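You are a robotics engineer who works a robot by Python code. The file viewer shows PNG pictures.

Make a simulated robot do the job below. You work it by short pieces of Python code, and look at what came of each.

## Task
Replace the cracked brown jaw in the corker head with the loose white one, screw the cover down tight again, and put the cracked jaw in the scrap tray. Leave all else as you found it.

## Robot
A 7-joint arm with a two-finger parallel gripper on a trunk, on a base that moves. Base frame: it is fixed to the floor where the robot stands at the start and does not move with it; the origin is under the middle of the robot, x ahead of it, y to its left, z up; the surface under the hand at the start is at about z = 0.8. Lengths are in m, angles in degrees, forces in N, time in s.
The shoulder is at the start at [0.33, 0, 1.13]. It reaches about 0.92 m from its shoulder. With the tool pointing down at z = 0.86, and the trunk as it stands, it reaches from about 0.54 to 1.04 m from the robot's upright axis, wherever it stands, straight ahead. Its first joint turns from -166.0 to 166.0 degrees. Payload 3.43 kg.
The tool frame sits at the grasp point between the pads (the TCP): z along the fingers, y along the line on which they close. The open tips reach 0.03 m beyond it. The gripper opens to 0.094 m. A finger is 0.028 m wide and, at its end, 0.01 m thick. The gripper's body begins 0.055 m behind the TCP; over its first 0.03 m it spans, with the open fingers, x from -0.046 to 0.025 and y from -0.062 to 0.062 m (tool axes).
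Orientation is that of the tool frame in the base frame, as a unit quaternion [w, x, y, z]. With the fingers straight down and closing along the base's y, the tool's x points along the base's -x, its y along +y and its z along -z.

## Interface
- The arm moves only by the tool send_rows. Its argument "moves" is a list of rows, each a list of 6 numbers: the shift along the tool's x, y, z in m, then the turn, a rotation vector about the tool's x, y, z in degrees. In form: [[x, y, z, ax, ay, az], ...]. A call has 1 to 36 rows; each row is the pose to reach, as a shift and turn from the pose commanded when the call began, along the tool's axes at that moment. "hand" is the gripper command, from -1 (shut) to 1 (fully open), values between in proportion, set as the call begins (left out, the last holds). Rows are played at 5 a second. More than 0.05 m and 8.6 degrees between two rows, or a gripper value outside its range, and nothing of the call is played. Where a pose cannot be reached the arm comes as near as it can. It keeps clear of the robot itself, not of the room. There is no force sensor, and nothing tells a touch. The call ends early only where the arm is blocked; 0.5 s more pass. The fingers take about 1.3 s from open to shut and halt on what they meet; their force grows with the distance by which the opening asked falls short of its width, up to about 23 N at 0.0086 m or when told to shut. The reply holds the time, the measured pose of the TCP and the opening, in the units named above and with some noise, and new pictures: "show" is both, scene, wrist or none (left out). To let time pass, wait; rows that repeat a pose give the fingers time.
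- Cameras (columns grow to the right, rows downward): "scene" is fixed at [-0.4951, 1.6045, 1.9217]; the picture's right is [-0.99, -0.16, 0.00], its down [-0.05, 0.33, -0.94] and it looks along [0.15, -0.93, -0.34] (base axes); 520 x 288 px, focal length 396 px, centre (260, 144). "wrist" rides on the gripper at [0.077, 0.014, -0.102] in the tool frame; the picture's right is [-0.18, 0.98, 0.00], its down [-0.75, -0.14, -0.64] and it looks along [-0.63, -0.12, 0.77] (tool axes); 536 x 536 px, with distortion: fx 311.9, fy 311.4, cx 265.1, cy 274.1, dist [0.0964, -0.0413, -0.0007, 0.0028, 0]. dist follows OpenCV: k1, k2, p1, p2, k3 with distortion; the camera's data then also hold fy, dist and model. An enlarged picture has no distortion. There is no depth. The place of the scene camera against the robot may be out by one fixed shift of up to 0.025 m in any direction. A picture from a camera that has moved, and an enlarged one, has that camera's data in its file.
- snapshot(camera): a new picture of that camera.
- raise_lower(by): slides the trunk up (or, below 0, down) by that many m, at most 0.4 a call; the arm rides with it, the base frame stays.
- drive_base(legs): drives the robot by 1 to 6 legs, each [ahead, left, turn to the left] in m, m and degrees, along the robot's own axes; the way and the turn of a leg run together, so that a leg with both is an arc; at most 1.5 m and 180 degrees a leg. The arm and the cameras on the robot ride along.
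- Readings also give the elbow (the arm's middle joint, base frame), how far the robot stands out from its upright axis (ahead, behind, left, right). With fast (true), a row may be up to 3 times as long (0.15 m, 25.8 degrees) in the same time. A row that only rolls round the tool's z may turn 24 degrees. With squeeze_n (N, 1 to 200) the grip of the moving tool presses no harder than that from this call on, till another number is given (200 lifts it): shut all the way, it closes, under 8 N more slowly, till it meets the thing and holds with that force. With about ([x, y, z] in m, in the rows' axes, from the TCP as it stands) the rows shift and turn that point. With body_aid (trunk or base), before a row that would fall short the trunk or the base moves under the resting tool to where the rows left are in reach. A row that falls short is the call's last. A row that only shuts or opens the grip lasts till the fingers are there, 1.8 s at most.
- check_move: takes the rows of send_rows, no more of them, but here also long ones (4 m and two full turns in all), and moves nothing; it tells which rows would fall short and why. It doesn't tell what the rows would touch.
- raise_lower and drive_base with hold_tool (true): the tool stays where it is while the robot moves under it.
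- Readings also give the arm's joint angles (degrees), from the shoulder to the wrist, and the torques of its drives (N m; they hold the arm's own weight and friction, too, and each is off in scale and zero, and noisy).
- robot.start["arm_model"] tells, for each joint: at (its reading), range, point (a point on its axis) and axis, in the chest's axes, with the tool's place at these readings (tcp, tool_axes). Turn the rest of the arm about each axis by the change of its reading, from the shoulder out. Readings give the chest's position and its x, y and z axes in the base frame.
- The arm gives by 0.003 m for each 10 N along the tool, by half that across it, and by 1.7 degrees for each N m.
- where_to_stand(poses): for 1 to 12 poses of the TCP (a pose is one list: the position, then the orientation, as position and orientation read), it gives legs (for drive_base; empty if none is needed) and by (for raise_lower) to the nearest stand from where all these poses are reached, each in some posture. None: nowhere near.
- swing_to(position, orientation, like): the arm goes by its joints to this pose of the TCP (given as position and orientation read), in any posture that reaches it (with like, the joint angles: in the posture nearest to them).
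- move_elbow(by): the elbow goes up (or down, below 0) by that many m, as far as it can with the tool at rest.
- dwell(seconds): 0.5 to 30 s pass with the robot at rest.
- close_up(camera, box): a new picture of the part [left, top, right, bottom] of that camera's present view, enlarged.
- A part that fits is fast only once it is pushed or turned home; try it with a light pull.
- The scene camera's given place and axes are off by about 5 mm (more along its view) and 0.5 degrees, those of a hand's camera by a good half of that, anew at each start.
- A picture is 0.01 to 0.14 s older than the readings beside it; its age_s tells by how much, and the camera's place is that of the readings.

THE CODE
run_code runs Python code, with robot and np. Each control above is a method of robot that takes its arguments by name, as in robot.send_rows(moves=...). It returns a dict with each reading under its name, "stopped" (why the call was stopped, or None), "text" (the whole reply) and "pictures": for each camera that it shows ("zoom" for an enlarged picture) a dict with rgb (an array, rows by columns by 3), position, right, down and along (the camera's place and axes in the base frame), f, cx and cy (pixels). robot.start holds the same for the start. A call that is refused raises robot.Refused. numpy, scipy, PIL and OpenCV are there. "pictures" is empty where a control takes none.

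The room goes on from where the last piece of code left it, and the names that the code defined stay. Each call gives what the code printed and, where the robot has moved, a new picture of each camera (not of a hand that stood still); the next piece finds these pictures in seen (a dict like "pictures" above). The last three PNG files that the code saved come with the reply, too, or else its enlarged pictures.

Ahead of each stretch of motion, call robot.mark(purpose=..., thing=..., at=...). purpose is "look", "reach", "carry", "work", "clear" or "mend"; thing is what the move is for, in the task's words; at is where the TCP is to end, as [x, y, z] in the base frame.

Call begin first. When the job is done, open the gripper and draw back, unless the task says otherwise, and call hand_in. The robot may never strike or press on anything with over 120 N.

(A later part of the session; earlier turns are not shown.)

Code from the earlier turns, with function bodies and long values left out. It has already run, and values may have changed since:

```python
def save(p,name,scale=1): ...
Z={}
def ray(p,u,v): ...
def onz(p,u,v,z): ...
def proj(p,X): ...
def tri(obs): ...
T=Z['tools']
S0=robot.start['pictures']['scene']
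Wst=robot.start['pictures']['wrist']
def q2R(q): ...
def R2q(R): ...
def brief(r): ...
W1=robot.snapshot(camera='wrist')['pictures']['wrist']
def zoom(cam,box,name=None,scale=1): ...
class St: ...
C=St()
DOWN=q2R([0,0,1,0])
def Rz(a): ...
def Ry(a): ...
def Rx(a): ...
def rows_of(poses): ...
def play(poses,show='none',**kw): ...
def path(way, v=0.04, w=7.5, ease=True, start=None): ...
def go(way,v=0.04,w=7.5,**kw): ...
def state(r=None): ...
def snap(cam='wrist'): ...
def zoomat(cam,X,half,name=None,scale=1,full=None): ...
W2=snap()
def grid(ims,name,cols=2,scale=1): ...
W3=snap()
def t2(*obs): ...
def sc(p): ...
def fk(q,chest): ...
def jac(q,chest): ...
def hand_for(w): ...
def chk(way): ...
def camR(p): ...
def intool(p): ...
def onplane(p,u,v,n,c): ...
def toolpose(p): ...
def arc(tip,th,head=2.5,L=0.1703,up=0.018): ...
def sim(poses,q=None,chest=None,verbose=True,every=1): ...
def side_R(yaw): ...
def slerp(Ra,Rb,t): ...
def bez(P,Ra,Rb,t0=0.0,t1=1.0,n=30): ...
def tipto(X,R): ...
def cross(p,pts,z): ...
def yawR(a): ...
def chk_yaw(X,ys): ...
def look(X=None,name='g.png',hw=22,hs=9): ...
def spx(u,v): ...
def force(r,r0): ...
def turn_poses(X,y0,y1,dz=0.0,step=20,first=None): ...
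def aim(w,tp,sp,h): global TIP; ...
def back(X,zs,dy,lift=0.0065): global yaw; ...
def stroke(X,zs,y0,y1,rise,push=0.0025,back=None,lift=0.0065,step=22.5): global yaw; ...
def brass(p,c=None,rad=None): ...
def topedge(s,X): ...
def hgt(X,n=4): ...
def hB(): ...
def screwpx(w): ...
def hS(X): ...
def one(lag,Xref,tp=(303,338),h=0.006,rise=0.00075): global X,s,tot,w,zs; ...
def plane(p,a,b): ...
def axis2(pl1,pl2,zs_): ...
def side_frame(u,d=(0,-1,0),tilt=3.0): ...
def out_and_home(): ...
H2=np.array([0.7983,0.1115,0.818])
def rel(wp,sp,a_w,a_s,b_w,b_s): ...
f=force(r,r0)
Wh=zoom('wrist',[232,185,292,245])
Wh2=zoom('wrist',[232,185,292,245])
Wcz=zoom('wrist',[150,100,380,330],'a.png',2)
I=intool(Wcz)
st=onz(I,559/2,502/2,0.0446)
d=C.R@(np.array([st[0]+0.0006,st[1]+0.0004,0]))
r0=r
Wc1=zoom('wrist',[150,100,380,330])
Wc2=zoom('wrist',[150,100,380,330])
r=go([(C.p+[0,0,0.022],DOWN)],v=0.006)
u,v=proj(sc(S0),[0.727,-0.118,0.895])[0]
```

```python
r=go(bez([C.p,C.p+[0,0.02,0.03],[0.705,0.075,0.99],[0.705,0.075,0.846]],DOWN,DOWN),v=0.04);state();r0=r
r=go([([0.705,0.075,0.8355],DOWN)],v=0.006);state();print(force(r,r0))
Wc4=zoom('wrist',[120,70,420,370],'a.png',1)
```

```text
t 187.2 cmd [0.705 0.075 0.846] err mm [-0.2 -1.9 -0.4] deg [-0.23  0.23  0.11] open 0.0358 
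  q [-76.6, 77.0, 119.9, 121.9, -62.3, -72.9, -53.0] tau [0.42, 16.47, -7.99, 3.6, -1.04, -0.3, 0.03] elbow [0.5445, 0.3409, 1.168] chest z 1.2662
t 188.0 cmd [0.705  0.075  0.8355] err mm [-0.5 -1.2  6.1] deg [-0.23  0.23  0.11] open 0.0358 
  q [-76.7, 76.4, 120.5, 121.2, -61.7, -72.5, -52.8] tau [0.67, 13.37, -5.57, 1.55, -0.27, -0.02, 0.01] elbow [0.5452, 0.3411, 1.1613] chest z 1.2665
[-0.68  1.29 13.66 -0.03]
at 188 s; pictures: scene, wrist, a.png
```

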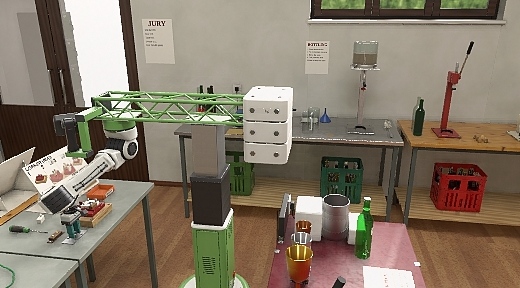

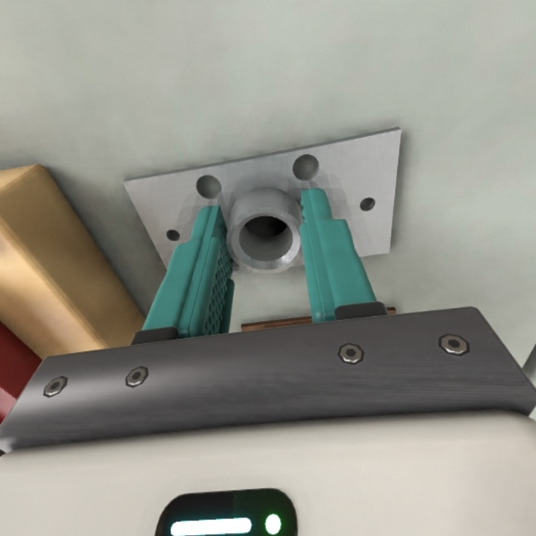

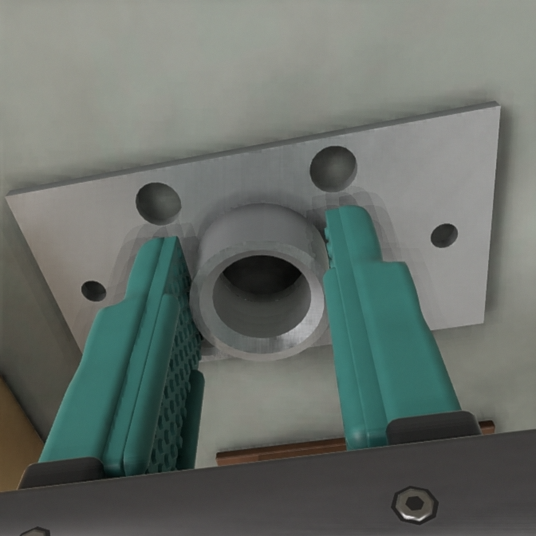

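```python
robot.mark(purpose='clear',thing='cover',at=[0.705,0.075,0.87])
r=play([(C.p+[0,0,0.0035],DOWN)]*3,hand=hand_for(0.052));state()
Wcov=snap()
r=go([(C.p+[0,0,0.03],DOWN)],v=0.03)
robot.mark(purpose='reach',thing='cracked brown jaw',at=[0.7045,-0.095,0.924])
r=go(bez([C.p,C.p+[0,0,0.10],[0.7045,-0.095,1.02],[0.7045,-0.095,0.965]],DOWN,DOWN),v=0.04,hand=hand_for(0.03));state()
Wj=snap();Wjz=zoom('wrist',[130,100,360,330],'a.png',2)
u,v=proj(sc(S0),[0.727,-0.118,0.895])[0];Sj=zoom('scene',[u-22,v-14,u+22,v+10],'c.png',2)
```

```text
t 188.9 cmd [0.705 0.075 0.839] err mm [-1.9 -0.9  2.2] deg [-0.23  0.23  0.11] open 0.0516 
  q [-76.8, 76.5, 120.5, 121.4, -61.7, -72.6, -52.8] tau [-0.22, 15.67, -5.6, 3.0, -0.78, -0.24, -0.03] elbow [0.5418, 0.3389, 1.1669] chest z 1.2662
t 191.6 cmd [ 0.7045 -0.095   0.965 ] err mm [-1.  -0.4  3.8] deg [-0.11  0.23  0.23] open 0.0299 
  q [-45.8, 79.2, 101.2, 130.6, -74.8, -88.6, -86.2] tau [-0.01, 14.68, -7.54, 1.89, -0.85, -0.15, 0.0] elbow [0.71, 0.2334, 1.1913] chest z 1.2669
at 192 s; pictures: scene, wrist, a.png, c.png
```

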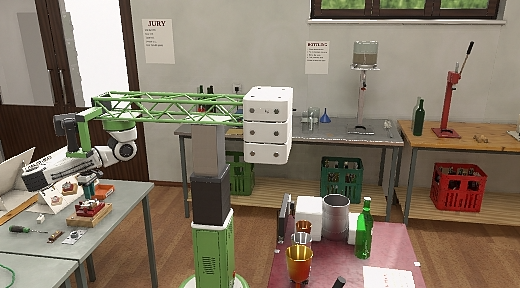

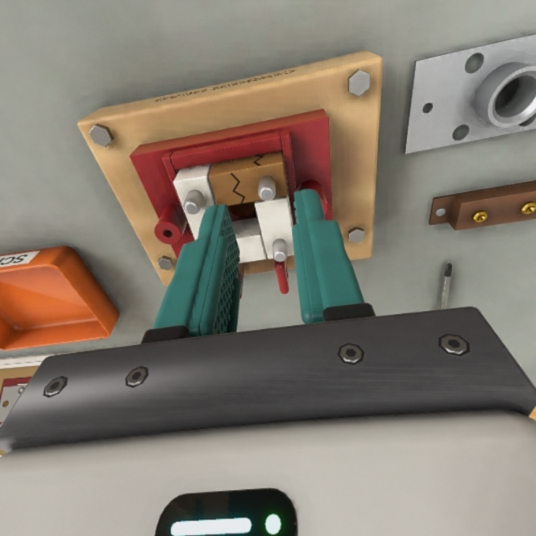

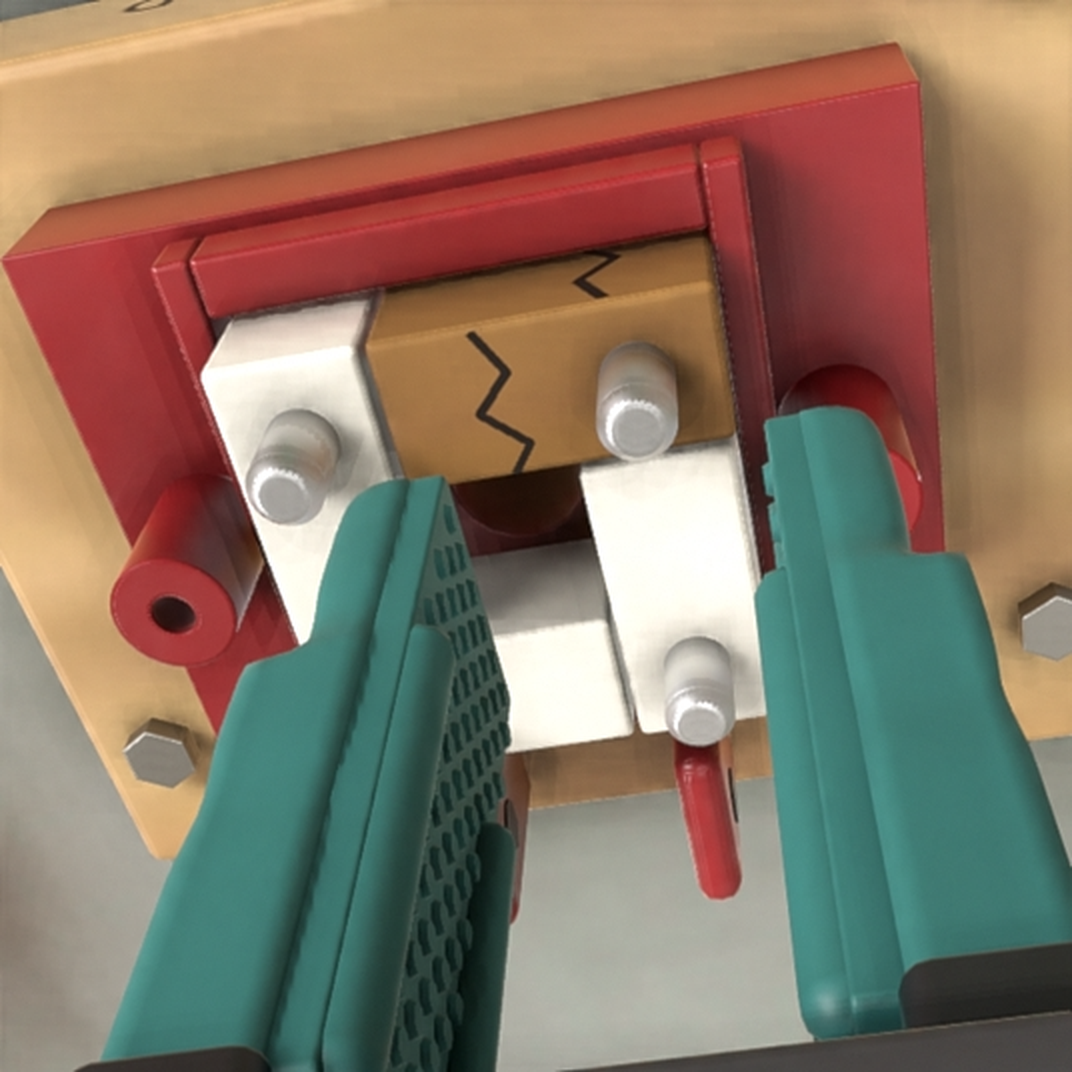

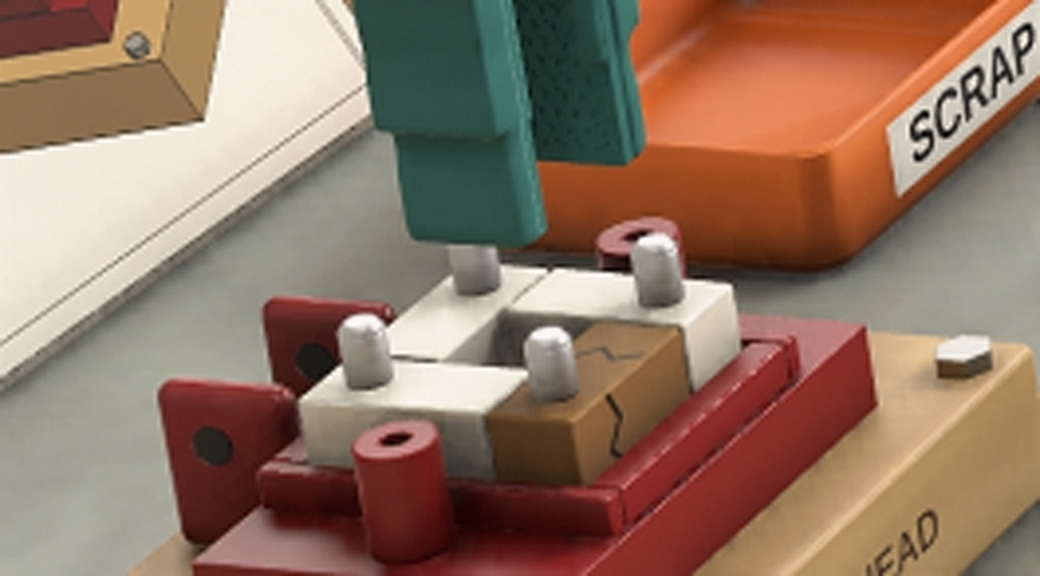

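```python
for n,(a,b) in dict(bc=((717,281),(573,427)),bc2=((364,343),(684,325)),wc=((202,373),(735,286)),pin=((637,425),(547,331)),wall=((742,148),(622,492)),postB=((173,613),(640,235))).items():
    print(n,t2((Wjz,*a),(sc(Sj),*b)))
for n,(u,v) in dict(b1=(717,281),b2=(364,343),b3=(735,436),w2a=(202,373),w2b=(358,346),w4a=(581,466),w4b=(735,443)).items(): print(n,onz(Wjz,u/2,v/2,0.891))
I=intool(Wjz);st=onz(I,637/2,425/2,0.0617);print(st)
d=C.R@(np.array([st[0]+0.0006,st[1]+0.0004,0]))
r=go([([C.p[0]+d[0]-0.0004,C.p[1]+d[1],0.9215],DOWN)],v=0.016,hand=hand_for(0.022));state();r0=r
Wj1=zoom('wrist',[170,130,370,330])
r=play([(C.p,C.R)],hand=-1);state();print(force(r,r0))
pJaw=C.p.copy();Wj2=zoom('wrist',[170,130,370,330]);grid([Wj1,Wj2],'g.png')
```

```text
bc (array([ 0.6929, -0.0832,  0.8908]), [0.0002, 0.0002])
bc2 (array([ 0.6915, -0.1272,  0.8934]), [0.0003, 0.0003])
wc (array([ 0.6919, -0.1489,  0.8919]), [0.0005, 0.0005])
pin (array([ 0.7024, -0.0944,  0.9081]), [0.0006, 0.0006])
wall (array([ 0.6811, -0.0783,  0.8782]), [0.0011, 0.0011])
postB (array([ 0.7239, -0.1645,  0.8943]), [0.0, 0.0])
b1 [ 0.693  -0.0831  0.891 ]
b2 [ 0.6927 -0.1276  0.891 ]
b3 [ 0.7136 -0.0837  0.891 ]
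w2a [ 0.6927 -0.149   0.891 ]
w2b [ 0.6929 -0.1285  0.891 ]
w4a [ 0.7141 -0.1044  0.891 ]
w4b [ 0.7145 -0.0839  0.891 ]
[0.0001 0.0007 0.0617]
t 192.8 cmd [ 0.7034 -0.0939  0.9215] err mm [-2.5  0.1  3. ] deg [-0.23  0.23  0.11] open 0.0216 
  q [-46.7, 75.6, 106.8, 128.5, -68.6, -86.2, -84.7] tau [1.65, 14.46, -7.58, 2.52, -0.86, -0.27, 0.08] elbow [0.7012, 0.2338, 1.1637] chest z 1.2669
t 193.8 cmd [ 0.7034 -0.0939  0.9215] err mm [-2.2 -0.1  2.7] deg [-0.23  0.23  0.11] open 0.0085 
  q [-46.8, 75.6, 106.8, 128.4, -68.5, -86.1, -84.6] tau [-0.2, 14.43, -8.01, 2.48, -0.9, -0.42, -0.08] elbow [0.7012, 0.2338, 1.1637] chest z 1.2668
[-0.2  -0.83 -1.39 -0.18]
at 194 s; pictures: scene, wrist, g.png
```

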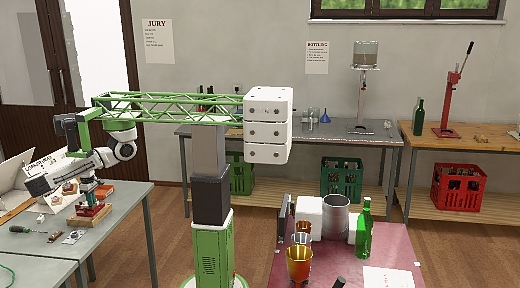

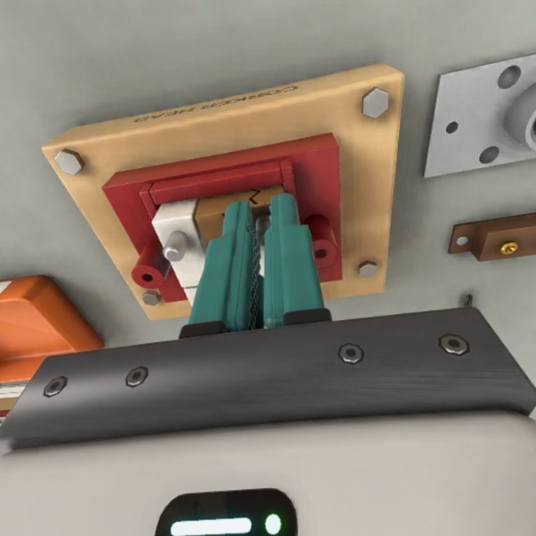

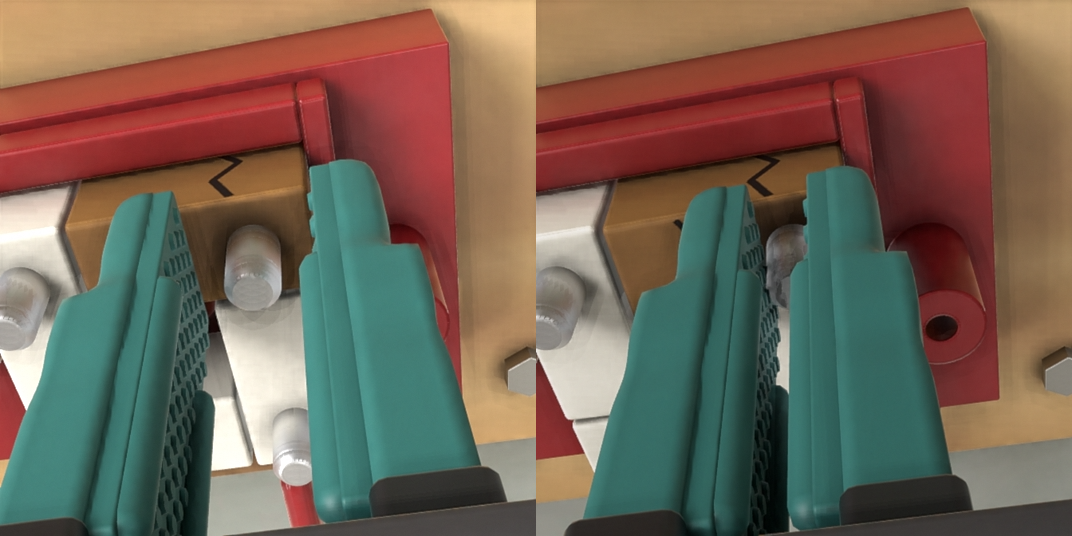

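```python
robot.mark(purpose='carry',thing='cracked brown jaw',at=[0.80,-0.36,0.862])
r=go([(C.p+[0,0,0.031],DOWN)],v=0.007);state();print(force(r,r0))
Wj3=zoom('wrist',[170,110,370,310],'a.png',2)
u,v=proj(sc(S0),[0.727,-0.118,0.895])[0];Sj3=zoom('scene',[u-22,v-14,u+22,v+10],'c.png',2)
print([tri([(W1,*a),(Wst,*b)]) for a,b in (((157,196),(182,257)),((256,180),(270,243)),((269,245),(280,292)),((182,257),(203,302)))])
```

```text
t 195.3 cmd [ 0.7034 -0.0939  0.9525] err mm [-0.4 -1.   1.9] deg [-0.23  0.23  0.23] open 0.0085 
  q [-46.2, 78.2, 103.0, 129.9, -72.8, -87.8, -85.6] tau [0.49, 15.08, -7.95, 1.9, -1.0, -0.39, -0.06] elbow [0.7038, 0.2331, 1.1818] chest z 1.2668
[-0.19 -0.76 -2.15 -0.16]
[(array([ 0.7733, -0.4406,  0.8346]), [0.0009, 0.0009]), (array([ 0.778 , -0.3075,  0.8269]), [0.0012, 0.0012]), (array([ 0.8812, -0.3085,  0.8265]), [0.0015, 0.0015]), (array([ 0.874 , -0.4423,  0.8332]), [0.0013, 0.0013])]
at 195 s; pictures: scene, wrist, a.png, c.png
```

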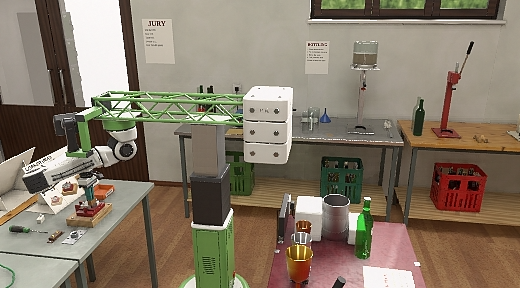

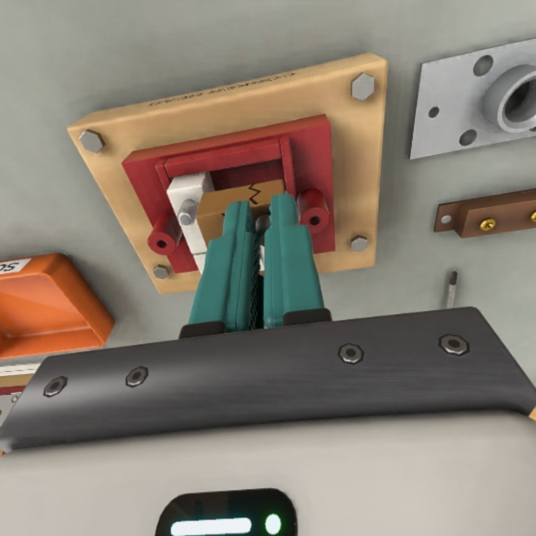

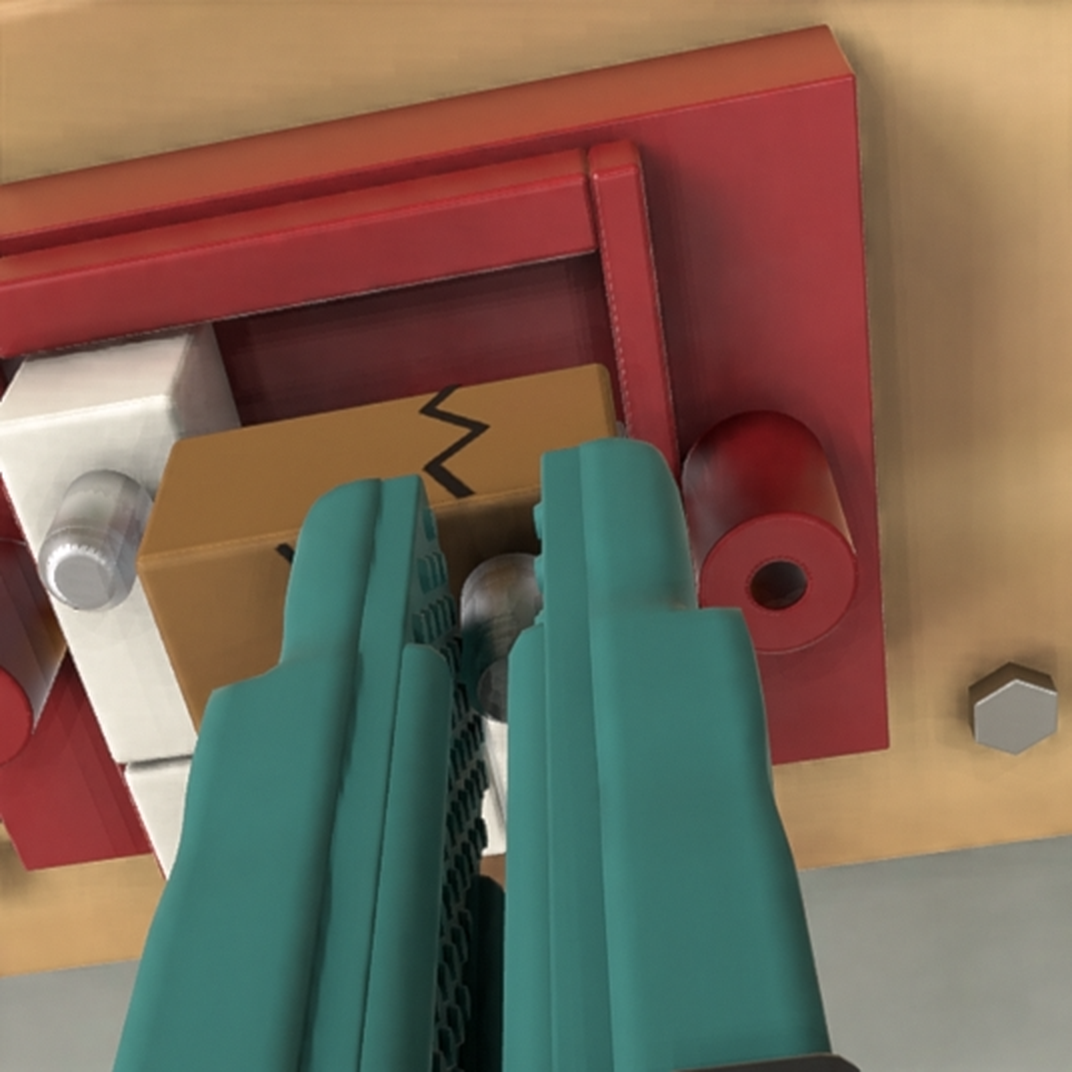

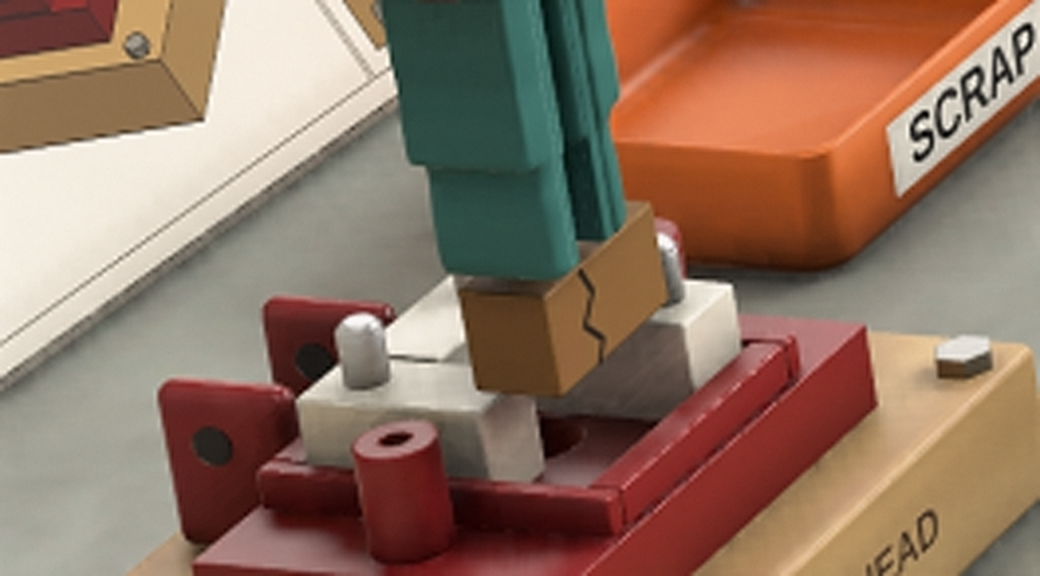

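```python
way=bez([C.p,C.p+[0,0,0.075],[0.822,-0.365,1.03],[0.822,-0.365,0.872]],DOWN,DOWN)
ps=path(way);print(np.round([p for p,R in ps],3));print(robot.check_move(moves=rows_of(ps))['text'])
r=play(ps);state();r0=r
Wt=zoom('wrist',[120,70,420,370],'a.png',1)
u,v=proj(sc(S0),[0.827,-0.375,0.83])[0];St=zoom('scene',[u-22,v-14,u+22,v+10],'c.png',2)
```

```text
[[ 0.706 -0.1    0.97 ]
 [ 0.719 -0.129  0.991]
 [ 0.734 -0.163  1.   ]
 [ 0.749 -0.198  1.002]
 [ 0.764 -0.233  0.999]
 [ 0.779 -0.267  0.991]
 [ 0.793 -0.3    0.977]
 [ 0.806 -0.329  0.956]
 [ 0.816 -0.352  0.927]
 [ 0.821 -0.363  0.891]
 [ 0.822 -0.365  0.872]]
every row is in reach
t 198.0 cmd [ 0.822 -0.365  0.872] err mm [ 1.  -3.6  0.4] deg [-0.23  0.23  0.11] open 0.0085 
  q [1.4, 71.0, 94.8, 73.5, -73.1, -80.2, -77.3] tau [0.37, 22.74, -7.82, 2.07, -0.88, -0.25, 0.0] elbow [0.7797, -0.0452, 1.1412] chest z 1.2669
at 198 s; pictures: scene, wrist, a.png, c.png
```

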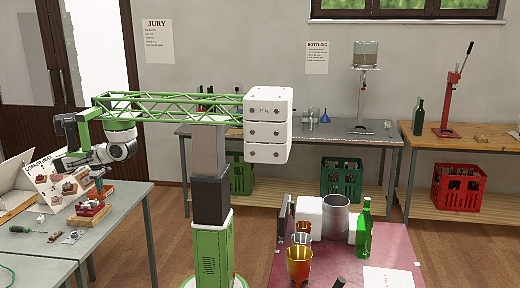

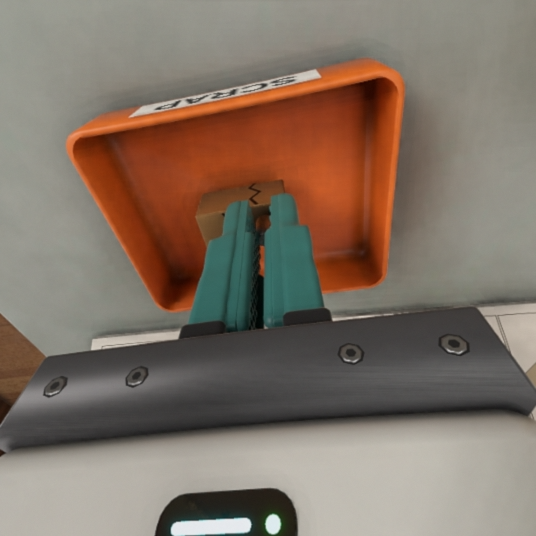

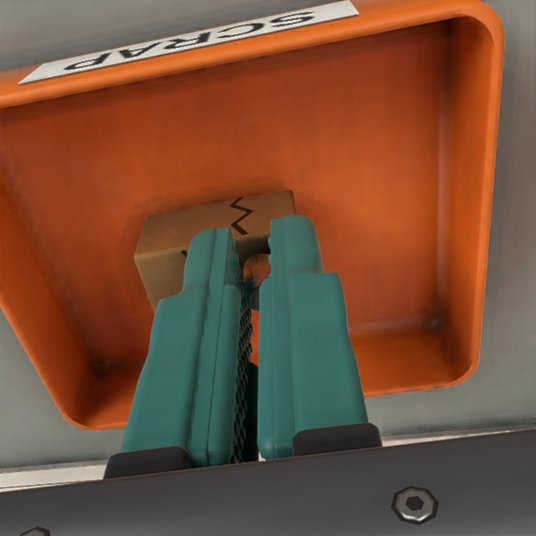

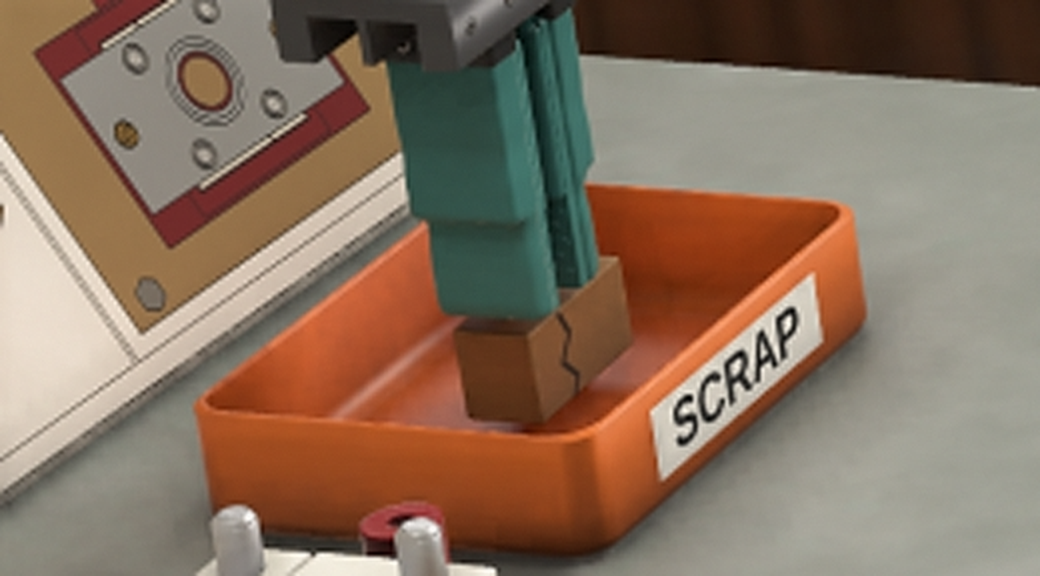

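```python
r=go([([0.822,-0.365,0.8602],DOWN)],v=0.007);state();print(force(r,r0))
robot.mark(purpose='clear',thing='cracked brown jaw',at=[0.822,-0.365,0.92])
r=play([(C.p,C.R)],hand=hand_for(0.03));state()
print('card corner',tri([(W2,308,260),(sc(T),656/2,112/2)]))
print('card edge',[onplane(sc(Z['man']),u/2,v/2,[0,1,0],-0.118) for u,v in ((182,193),(455,568))])
print('card edge wrist',plane(W3,(171,290),(190,338)), plane(sc(Z['man']),(91,96.5),(227.5,284)))
print(axis2(plane(W3,(171,290),(190,338)), plane(sc(Z['man']),(91,96.5),(227.5,284)),[0.8,0.9,1.0]))
```

```text
t 198.7 cmd [ 0.822  -0.365   0.8602] err mm [ 0.8 -2.4  4.7] deg [-0.23  0.11  0.23] open 0.0085 
  q [1.5, 70.3, 95.0, 72.8, -72.5, -79.7, -77.0] tau [0.67, 17.82, -5.96, 0.32, -0.31, -0.24, -0.09] elbow [0.7767, -0.0471, 1.1384] chest z 1.2671
[ 0.2   0.37  9.91 -0.11]
t 199.7 cmd [ 0.822  -0.365   0.8602] err mm [ 1.  -1.1  0.2] deg [-0.23  0.11  0.23] open 0.0294 
  q [1.4, 70.0, 95.1, 72.7, -72.3, -79.5, -76.9] tau [0.56, 22.46, -8.65, 1.61, -0.82, -0.29, -0.05] elbow [0.776, -0.0453, 1.1381] chest z 1.2668
card corner (array([ 0.9485, -0.1134,  0.8059]), [0.0001, 0.0001])
card edge [array([ 1.0946, -0.118 ,  1.0704]), array([ 0.9493, -0.118 ,  0.8047])]
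card edge wrist (array([-0.0754, -0.8921,  0.4454]), np.float64(0.3810324700094694)) (array([ 0.6104,  0.7184, -0.3338]), np.float64(0.22604025607423672))
[array([ 0.9332, -0.1065,  0.8   ]), array([ 0.9287, -0.0562,  0.9   ]), array([ 0.9242, -0.0059,  1.    ])]
at 200 s; pictures: scene, wrist
```

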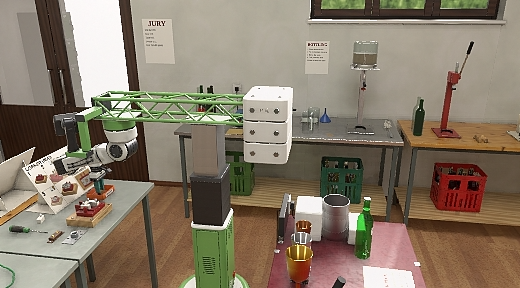

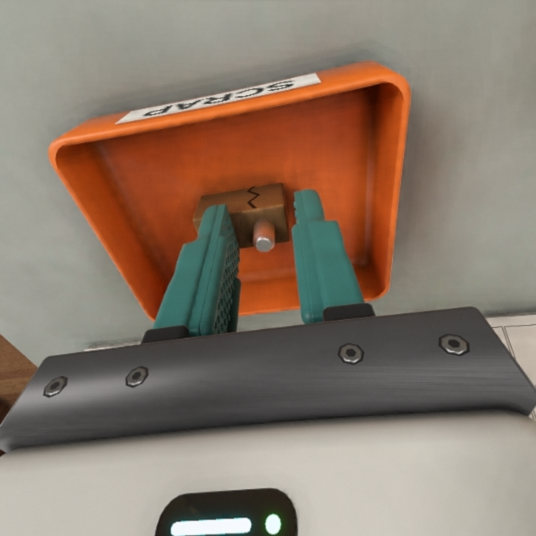

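```python
r=go([(C.p+[0,0,0.03],DOWN)],v=0.03)
robot.mark(purpose='reach',thing='white jaw',at=[0.979,-0.0435,0.857])
P=bez([C.p,C.p+[-0.02,0,0.16],[0.78,-0.05,1.06],[0.975,0.03,1.0],[0.979,-0.0432,0.893]],DOWN,DOWN,n=40)
def sm(t): t=np.clip(t,0,1);return t*t*(3-2*t)*0.5+t*0.5
way=[(p,yawR(-164*sm((k/40-0.08)/0.8))) for k,(p,R) in enumerate(P,1)]
ps=path(way,v=0.045,w=8.3);print(len(ps));print(np.round([p for p,R in ps[::2]],3));print(robot.check_move(moves=rows_of(ps))['text'])
r=play(ps,hand=hand_for(0.026));state()
Ww=snap();Wwz=zoom('wrist',[170,110,370,310],'a.png',2)
u,v=proj(sc(S0),[0.975,-0.035,0.83])[0];Sw=zoom('scene',[u-22,v-14,u+22,v+10],'c.png',2)
```

```text
24
[[ 0.819 -0.363  0.911]
 [ 0.812 -0.323  0.972]
 [ 0.813 -0.279  0.999]
 [ 0.818 -0.235  1.013]
 [ 0.826 -0.194  1.02 ]
 [ 0.838 -0.156  1.023]
 [ 0.853 -0.121  1.021]
 [ 0.871 -0.088  1.015]
 [ 0.891 -0.06   1.005]
 [ 0.915 -0.038  0.989]
 [ 0.943 -0.023  0.965]
 [ 0.976 -0.032  0.911]]
every row is in reach
t 205.9 cmd [ 0.979  -0.0432  0.893 ] err mm [-1.8 -0.5  1.6] deg [0.1  0.13 0.21] open 0.0258 
  q [-35.1, 77.4, 99.6, 71.9, -80.8, -77.2, 125.1] tau [0.85, 23.35, -8.46, 0.84, -0.71, -0.13, 0.02] elbow [0.7458, 0.1793, 1.1769] chest z 1.2651
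at 206 s; pictures: scene, wrist, a.png, c.png
```

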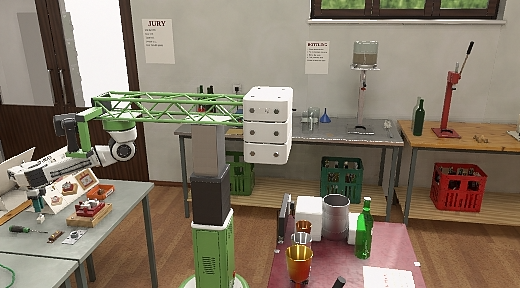

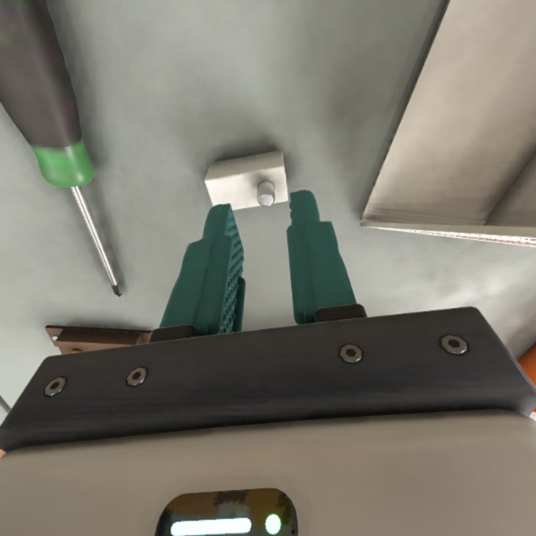

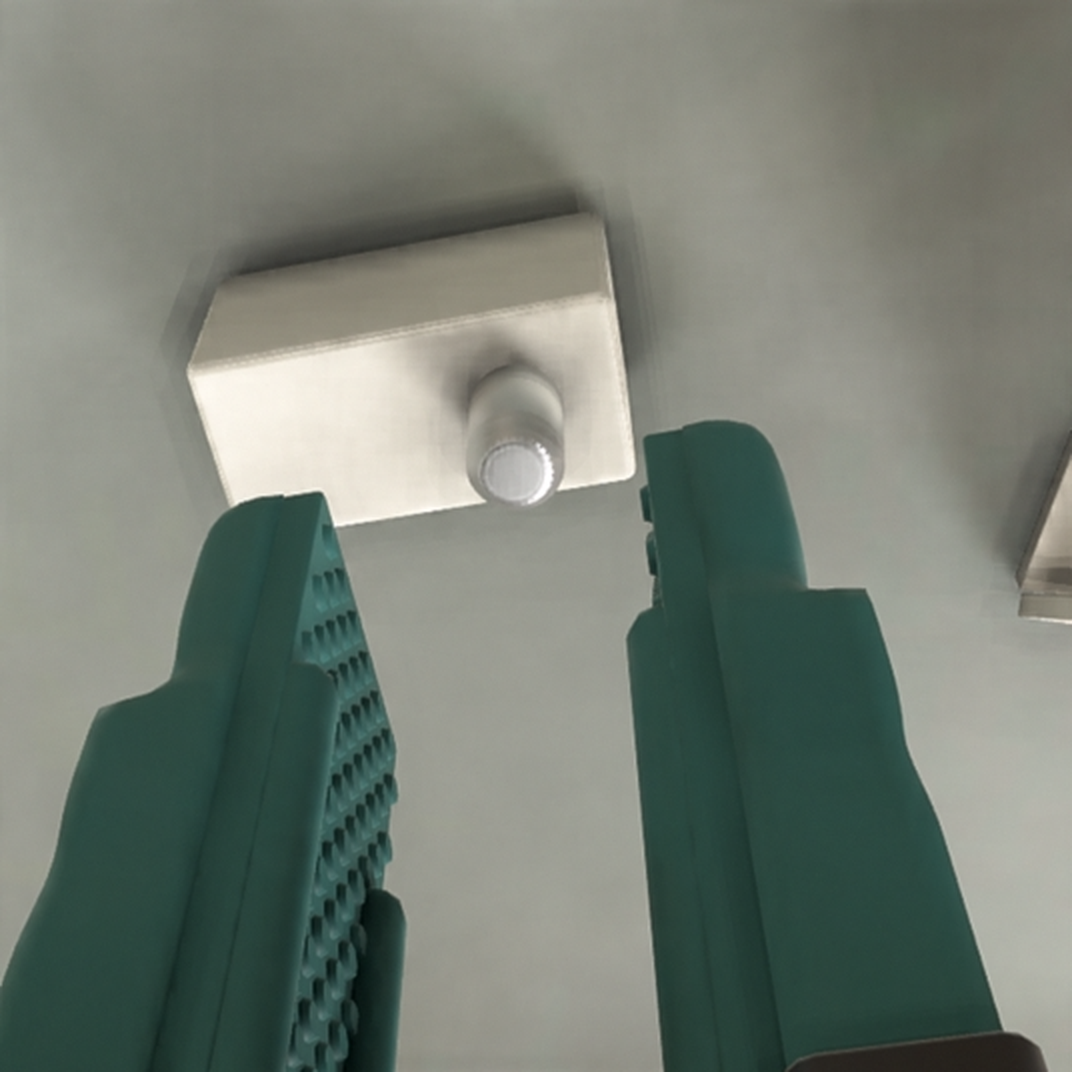

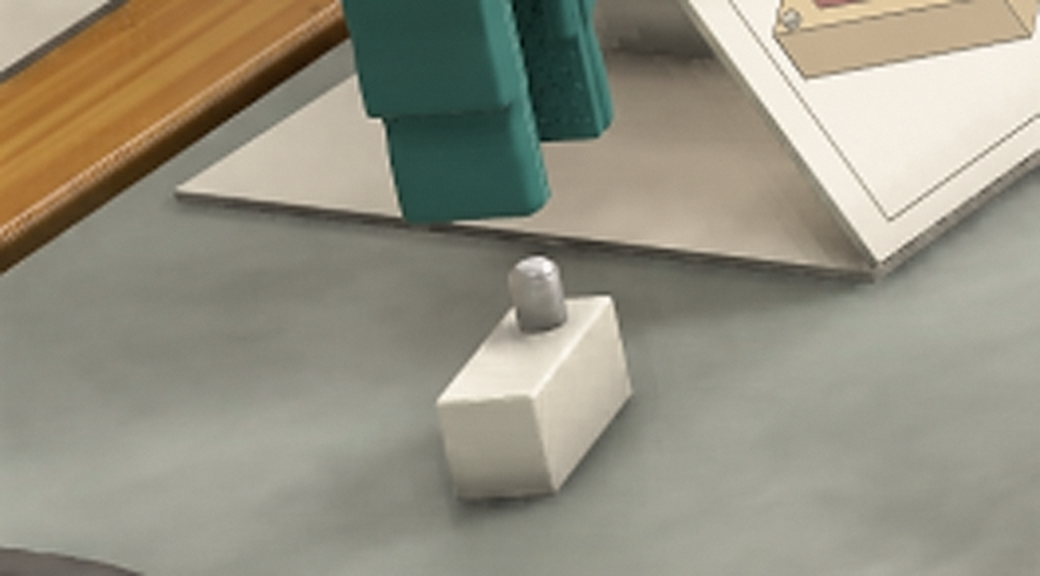

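```python
I=intool(Wwz);st=onz(I,516/2,472/2,0.0542);print(st)
a=onz(I,190/2,372/2,0.0698);b=onz(I,608/2,292/2,0.0698);print(a,b,np.degrees(np.arctan2(b[0]-a[0],b[1]-a[1])))
I2=intool(Wj3);a=onz(I2,139/2,562/2,0.0333);b=onz(I2,540/2,487/2,0.0333);print('brown',a,b,np.degrees(np.arctan2(b[0]-a[0],b[1]-a[1])))
d=C.R@(np.array([st[0]+0.0002,st[1]+0.0004,0]))
r=go([([C.p[0]+d[0],C.p[1]+d[1],0.8565],C.R)],v=0.014,hand=hand_for(0.021));state();r0=r
Ww1=zoom('wrist',[170,130,370,330])
r=play([(C.p,C.R)],hand=-1);state();print(force(r,r0))
Ww2=zoom('wrist',[170,130,370,330]);grid([Ww1,Ww2,Wj1,Wj2],'g.png')
```

```text
[0.0001 0.0002 0.0542]
[ 0.01   -0.0331  0.0698] [0.0105 0.0118 0.0698] 0.5731168267889639
brown [ 0.0078 -0.0331  0.0333] [0.0086 0.0039 0.0333] 1.126010021946182
t 207.0 cmd [ 0.9794 -0.0437  0.8565] err mm [-0.5  0.2  0.8] deg [0.08 0.24 0.1 ] open 0.0209 
  q [-33.9, 74.5, 101.4, 68.0, -79.5, -74.1, 126.8] tau [0.42, 23.18, -8.24, 0.53, -0.7, -0.2, -0.08] elbow [0.744, 0.1668, 1.163] chest z 1.2655
t 207.8 cmd [ 0.9794 -0.0437  0.8565] err mm [-0.4 -0.7  1.8] deg [0.08 0.24 0.1 ] open 0.0087 
  q [-33.9, 74.6, 101.4, 68.0, -79.6, -74.1, 126.8] tau [0.7, 22.74, -8.82, 0.75, -0.78, -0.31, -0.06] elbow [0.744, 0.1668, 1.163] chest z 1.2655
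[ 0.55  0.2  -0.31  0.02]
at 208 s; pictures: scene, wrist, g.png
```

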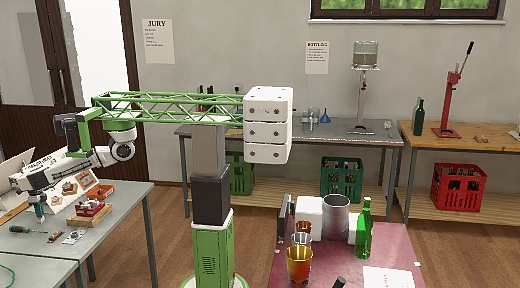

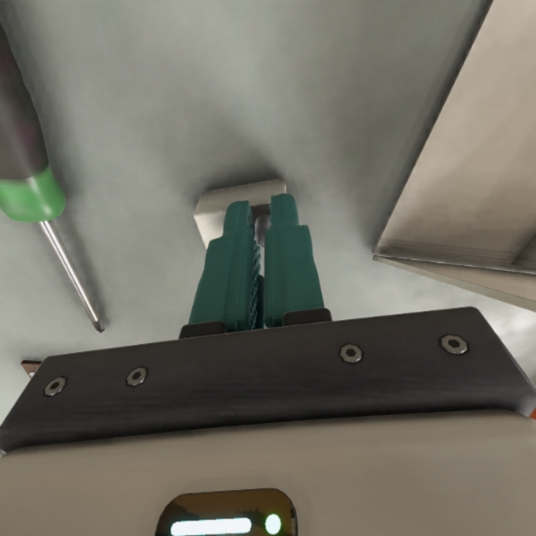

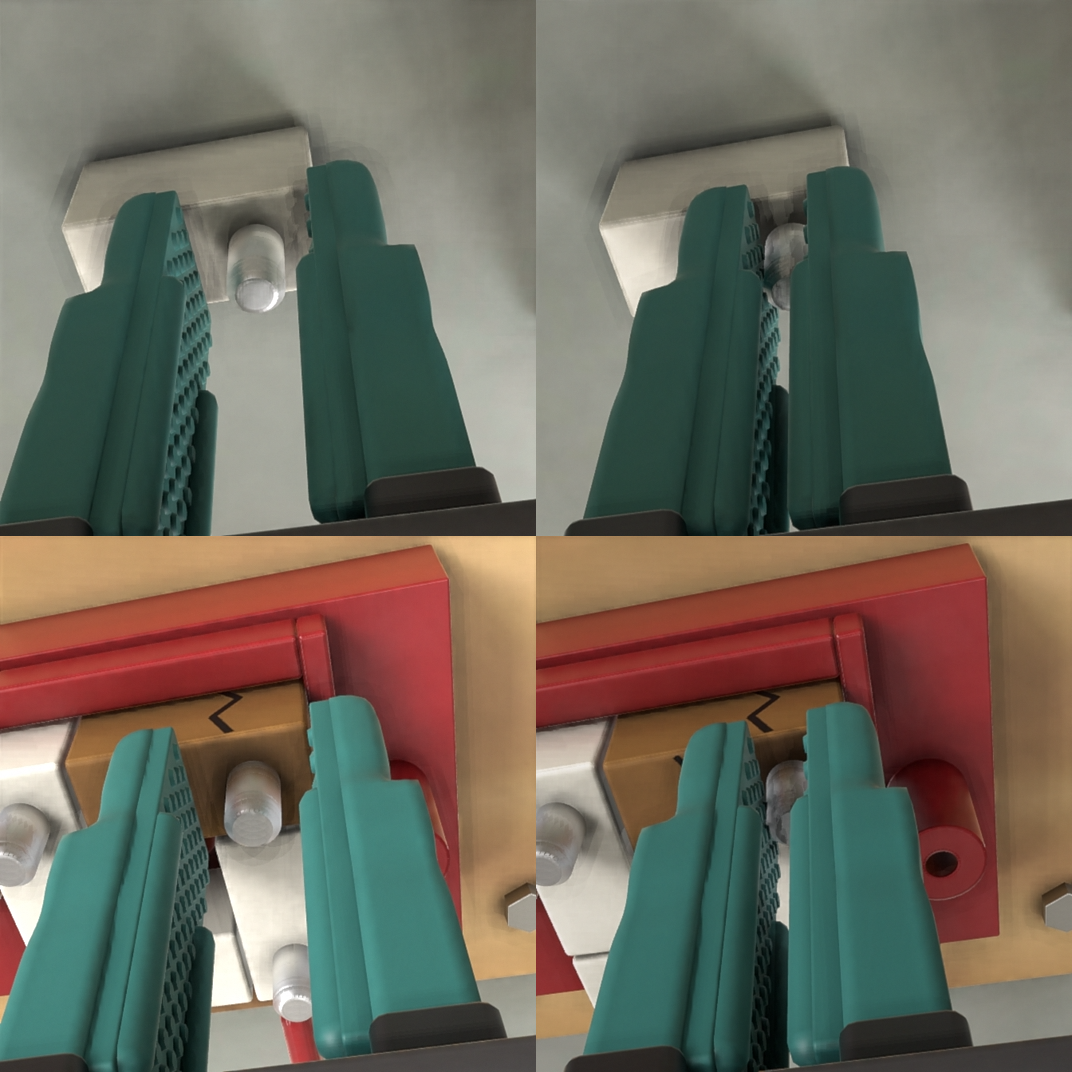

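```python
robot.mark(purpose='carry',thing='white jaw',at=[0.7034,-0.0939,0.9215])
hov=pJaw+[-0.0012,0.0012,0.031]
P=bez([C.p,C.p+[0,0.02,0.12],[0.85,-0.02,1.03],[hov[0]-0.02,hov[1]+0.01,1.04],hov],DOWN,DOWN,n=40)
way=[(p,yawR(-164+164*sm((k/40-0.12)/0.73))) for k,(p,R) in enumerate(P,1)]
ps=path(way,v=0.04,w=8.3);print(len(ps));print(np.round([p for p,R in ps[::2]],3))
r=play(ps);state()
Ww3=zoom('wrist',[170,110,370,310],'a.png',2)
u,v=proj(sc(S0),[0.727,-0.118,0.895])[0];Sw3=zoom('scene',[u-22,v-14,u+22,v+10],'c.png',2)
```

```text
24
[[ 0.978 -0.041  0.876]
 [ 0.956 -0.033  0.932]
 [ 0.932 -0.032  0.957]
 [ 0.908 -0.033  0.975]
 [ 0.884 -0.036  0.988]
 [ 0.859 -0.039  0.997]
 [ 0.835 -0.044  1.005]
 [ 0.809 -0.049  1.009]
 [ 0.784 -0.055  1.011]
 [ 0.758 -0.063  1.01 ]
 [ 0.731 -0.073  1.004]
 [ 0.701 -0.089  0.971]]
t 213.0 cmd [ 0.7022 -0.0927  0.9525] err mm [-0.3 -1.7  1. ] deg [0.   0.11 0.11] open 0.0087 
  q [-47.8, 72.8, 100.4, 130.5, -70.3, -93.5, -83.8] tau [0.17, 15.51, -7.84, 3.15, -0.9, -0.07, 0.07] elbow [0.6935, 0.2324, 1.1503] chest z 1.2674
at 213 s; pictures: scene, wrist, a.png, c.png
```

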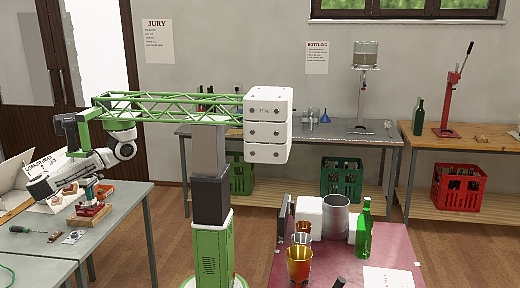

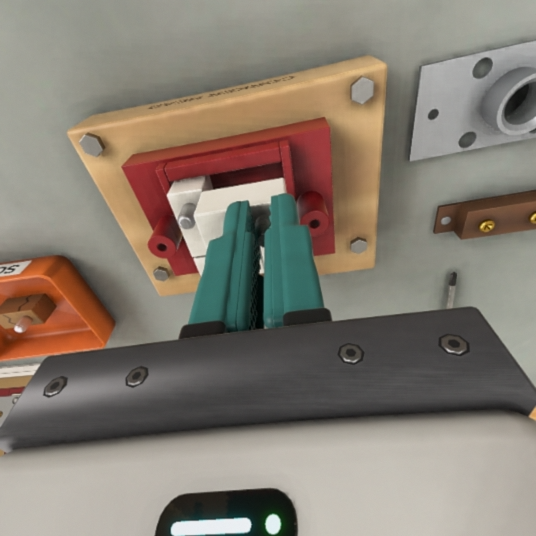

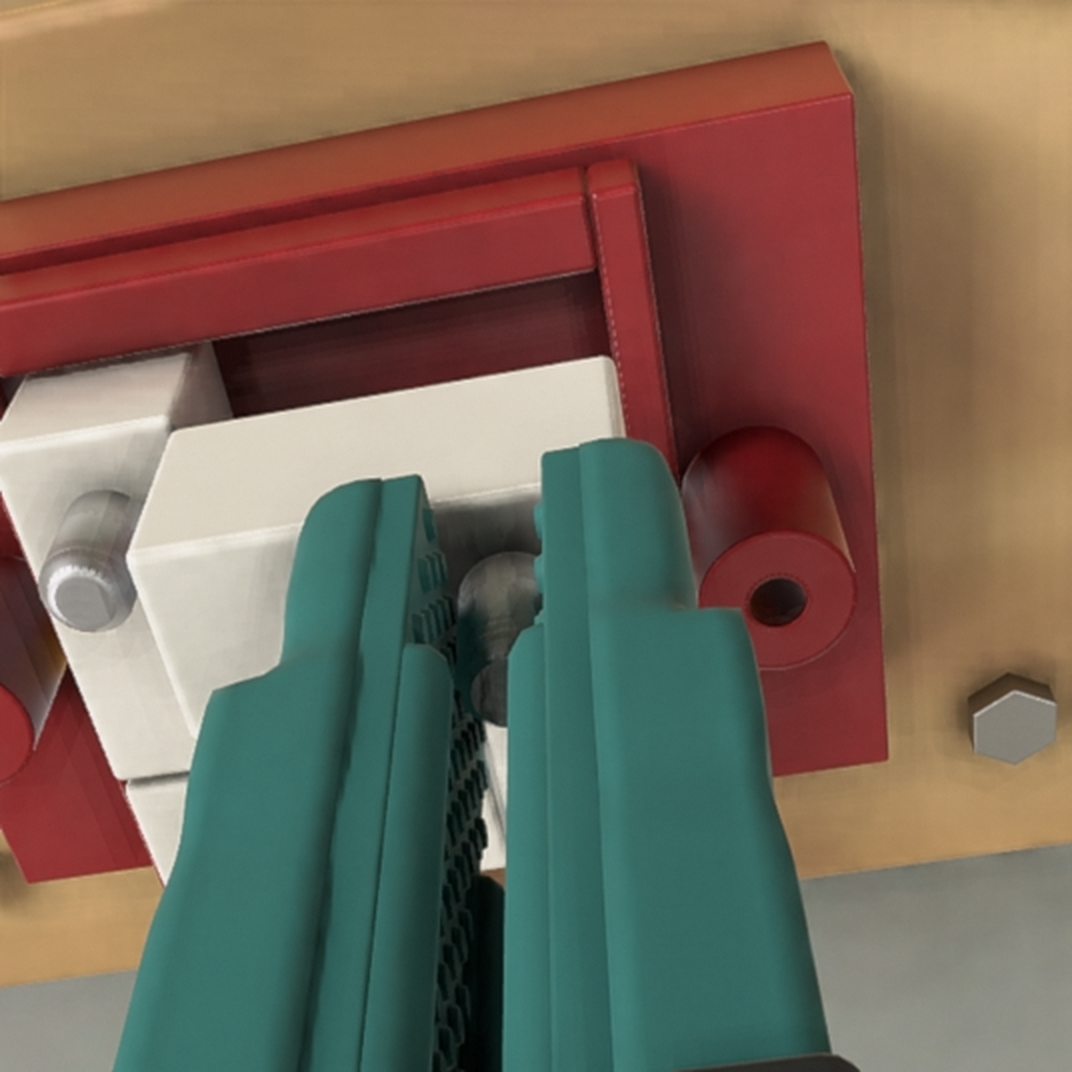

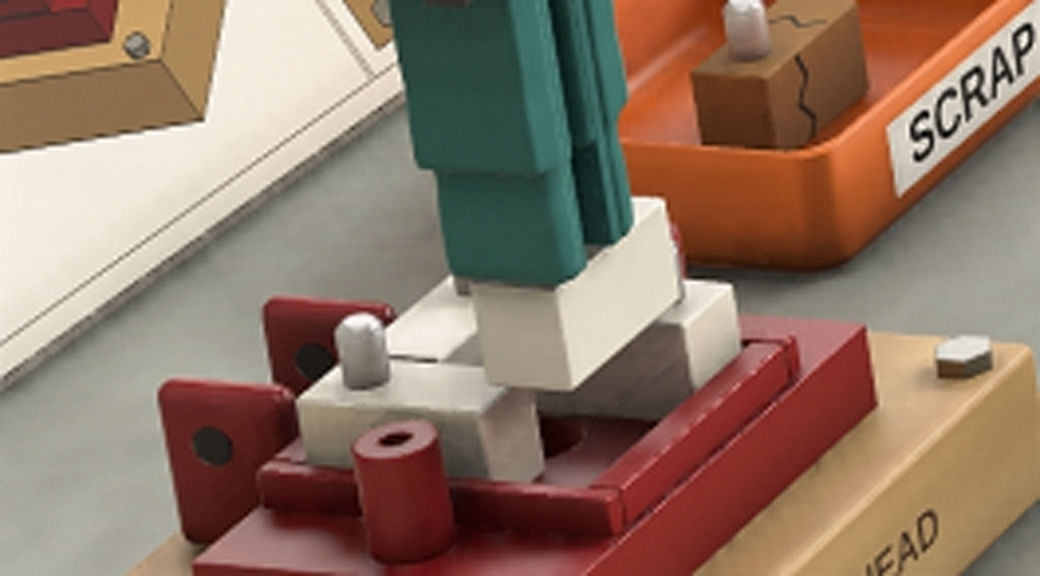

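```python
TIP=np.array([0,-0.011,0.058]);r0=C.last
p=C.p+[0.0003,0.0014,0]
r=go([(p+[0,0,-0.003],DOWN),(p+[0,0,-0.0155],DOWN)],v=0.005);state();print(force(r,r0))
Ww4=zoom('wrist',[180,140,310,270],'a.png',2)
u,v=proj(sc(S0),[0.727,-0.118,0.895])[0];Sw4=zoom('scene',[u-22,v-14,u+22,v+10],'c.png',2)
```

```text
t 214.3 cmd [ 0.7025 -0.0913  0.937 ] err mm [-0.3 -0.8  1.7] deg [-0.11  0.    0.  ] open 0.0087 
  q [-48.5, 72.6, 102.7, 129.8, -68.6, -91.7, -82.8] tau [0.52, 14.03, -6.98, 2.34, -0.84, -0.14, 0.03] elbow [0.6893, 0.2388, 1.1476] chest z 1.2647
[ 0.85  0.26  4.54 -0.06]
at 214 s; pictures: scene, wrist, a.png, c.png
```

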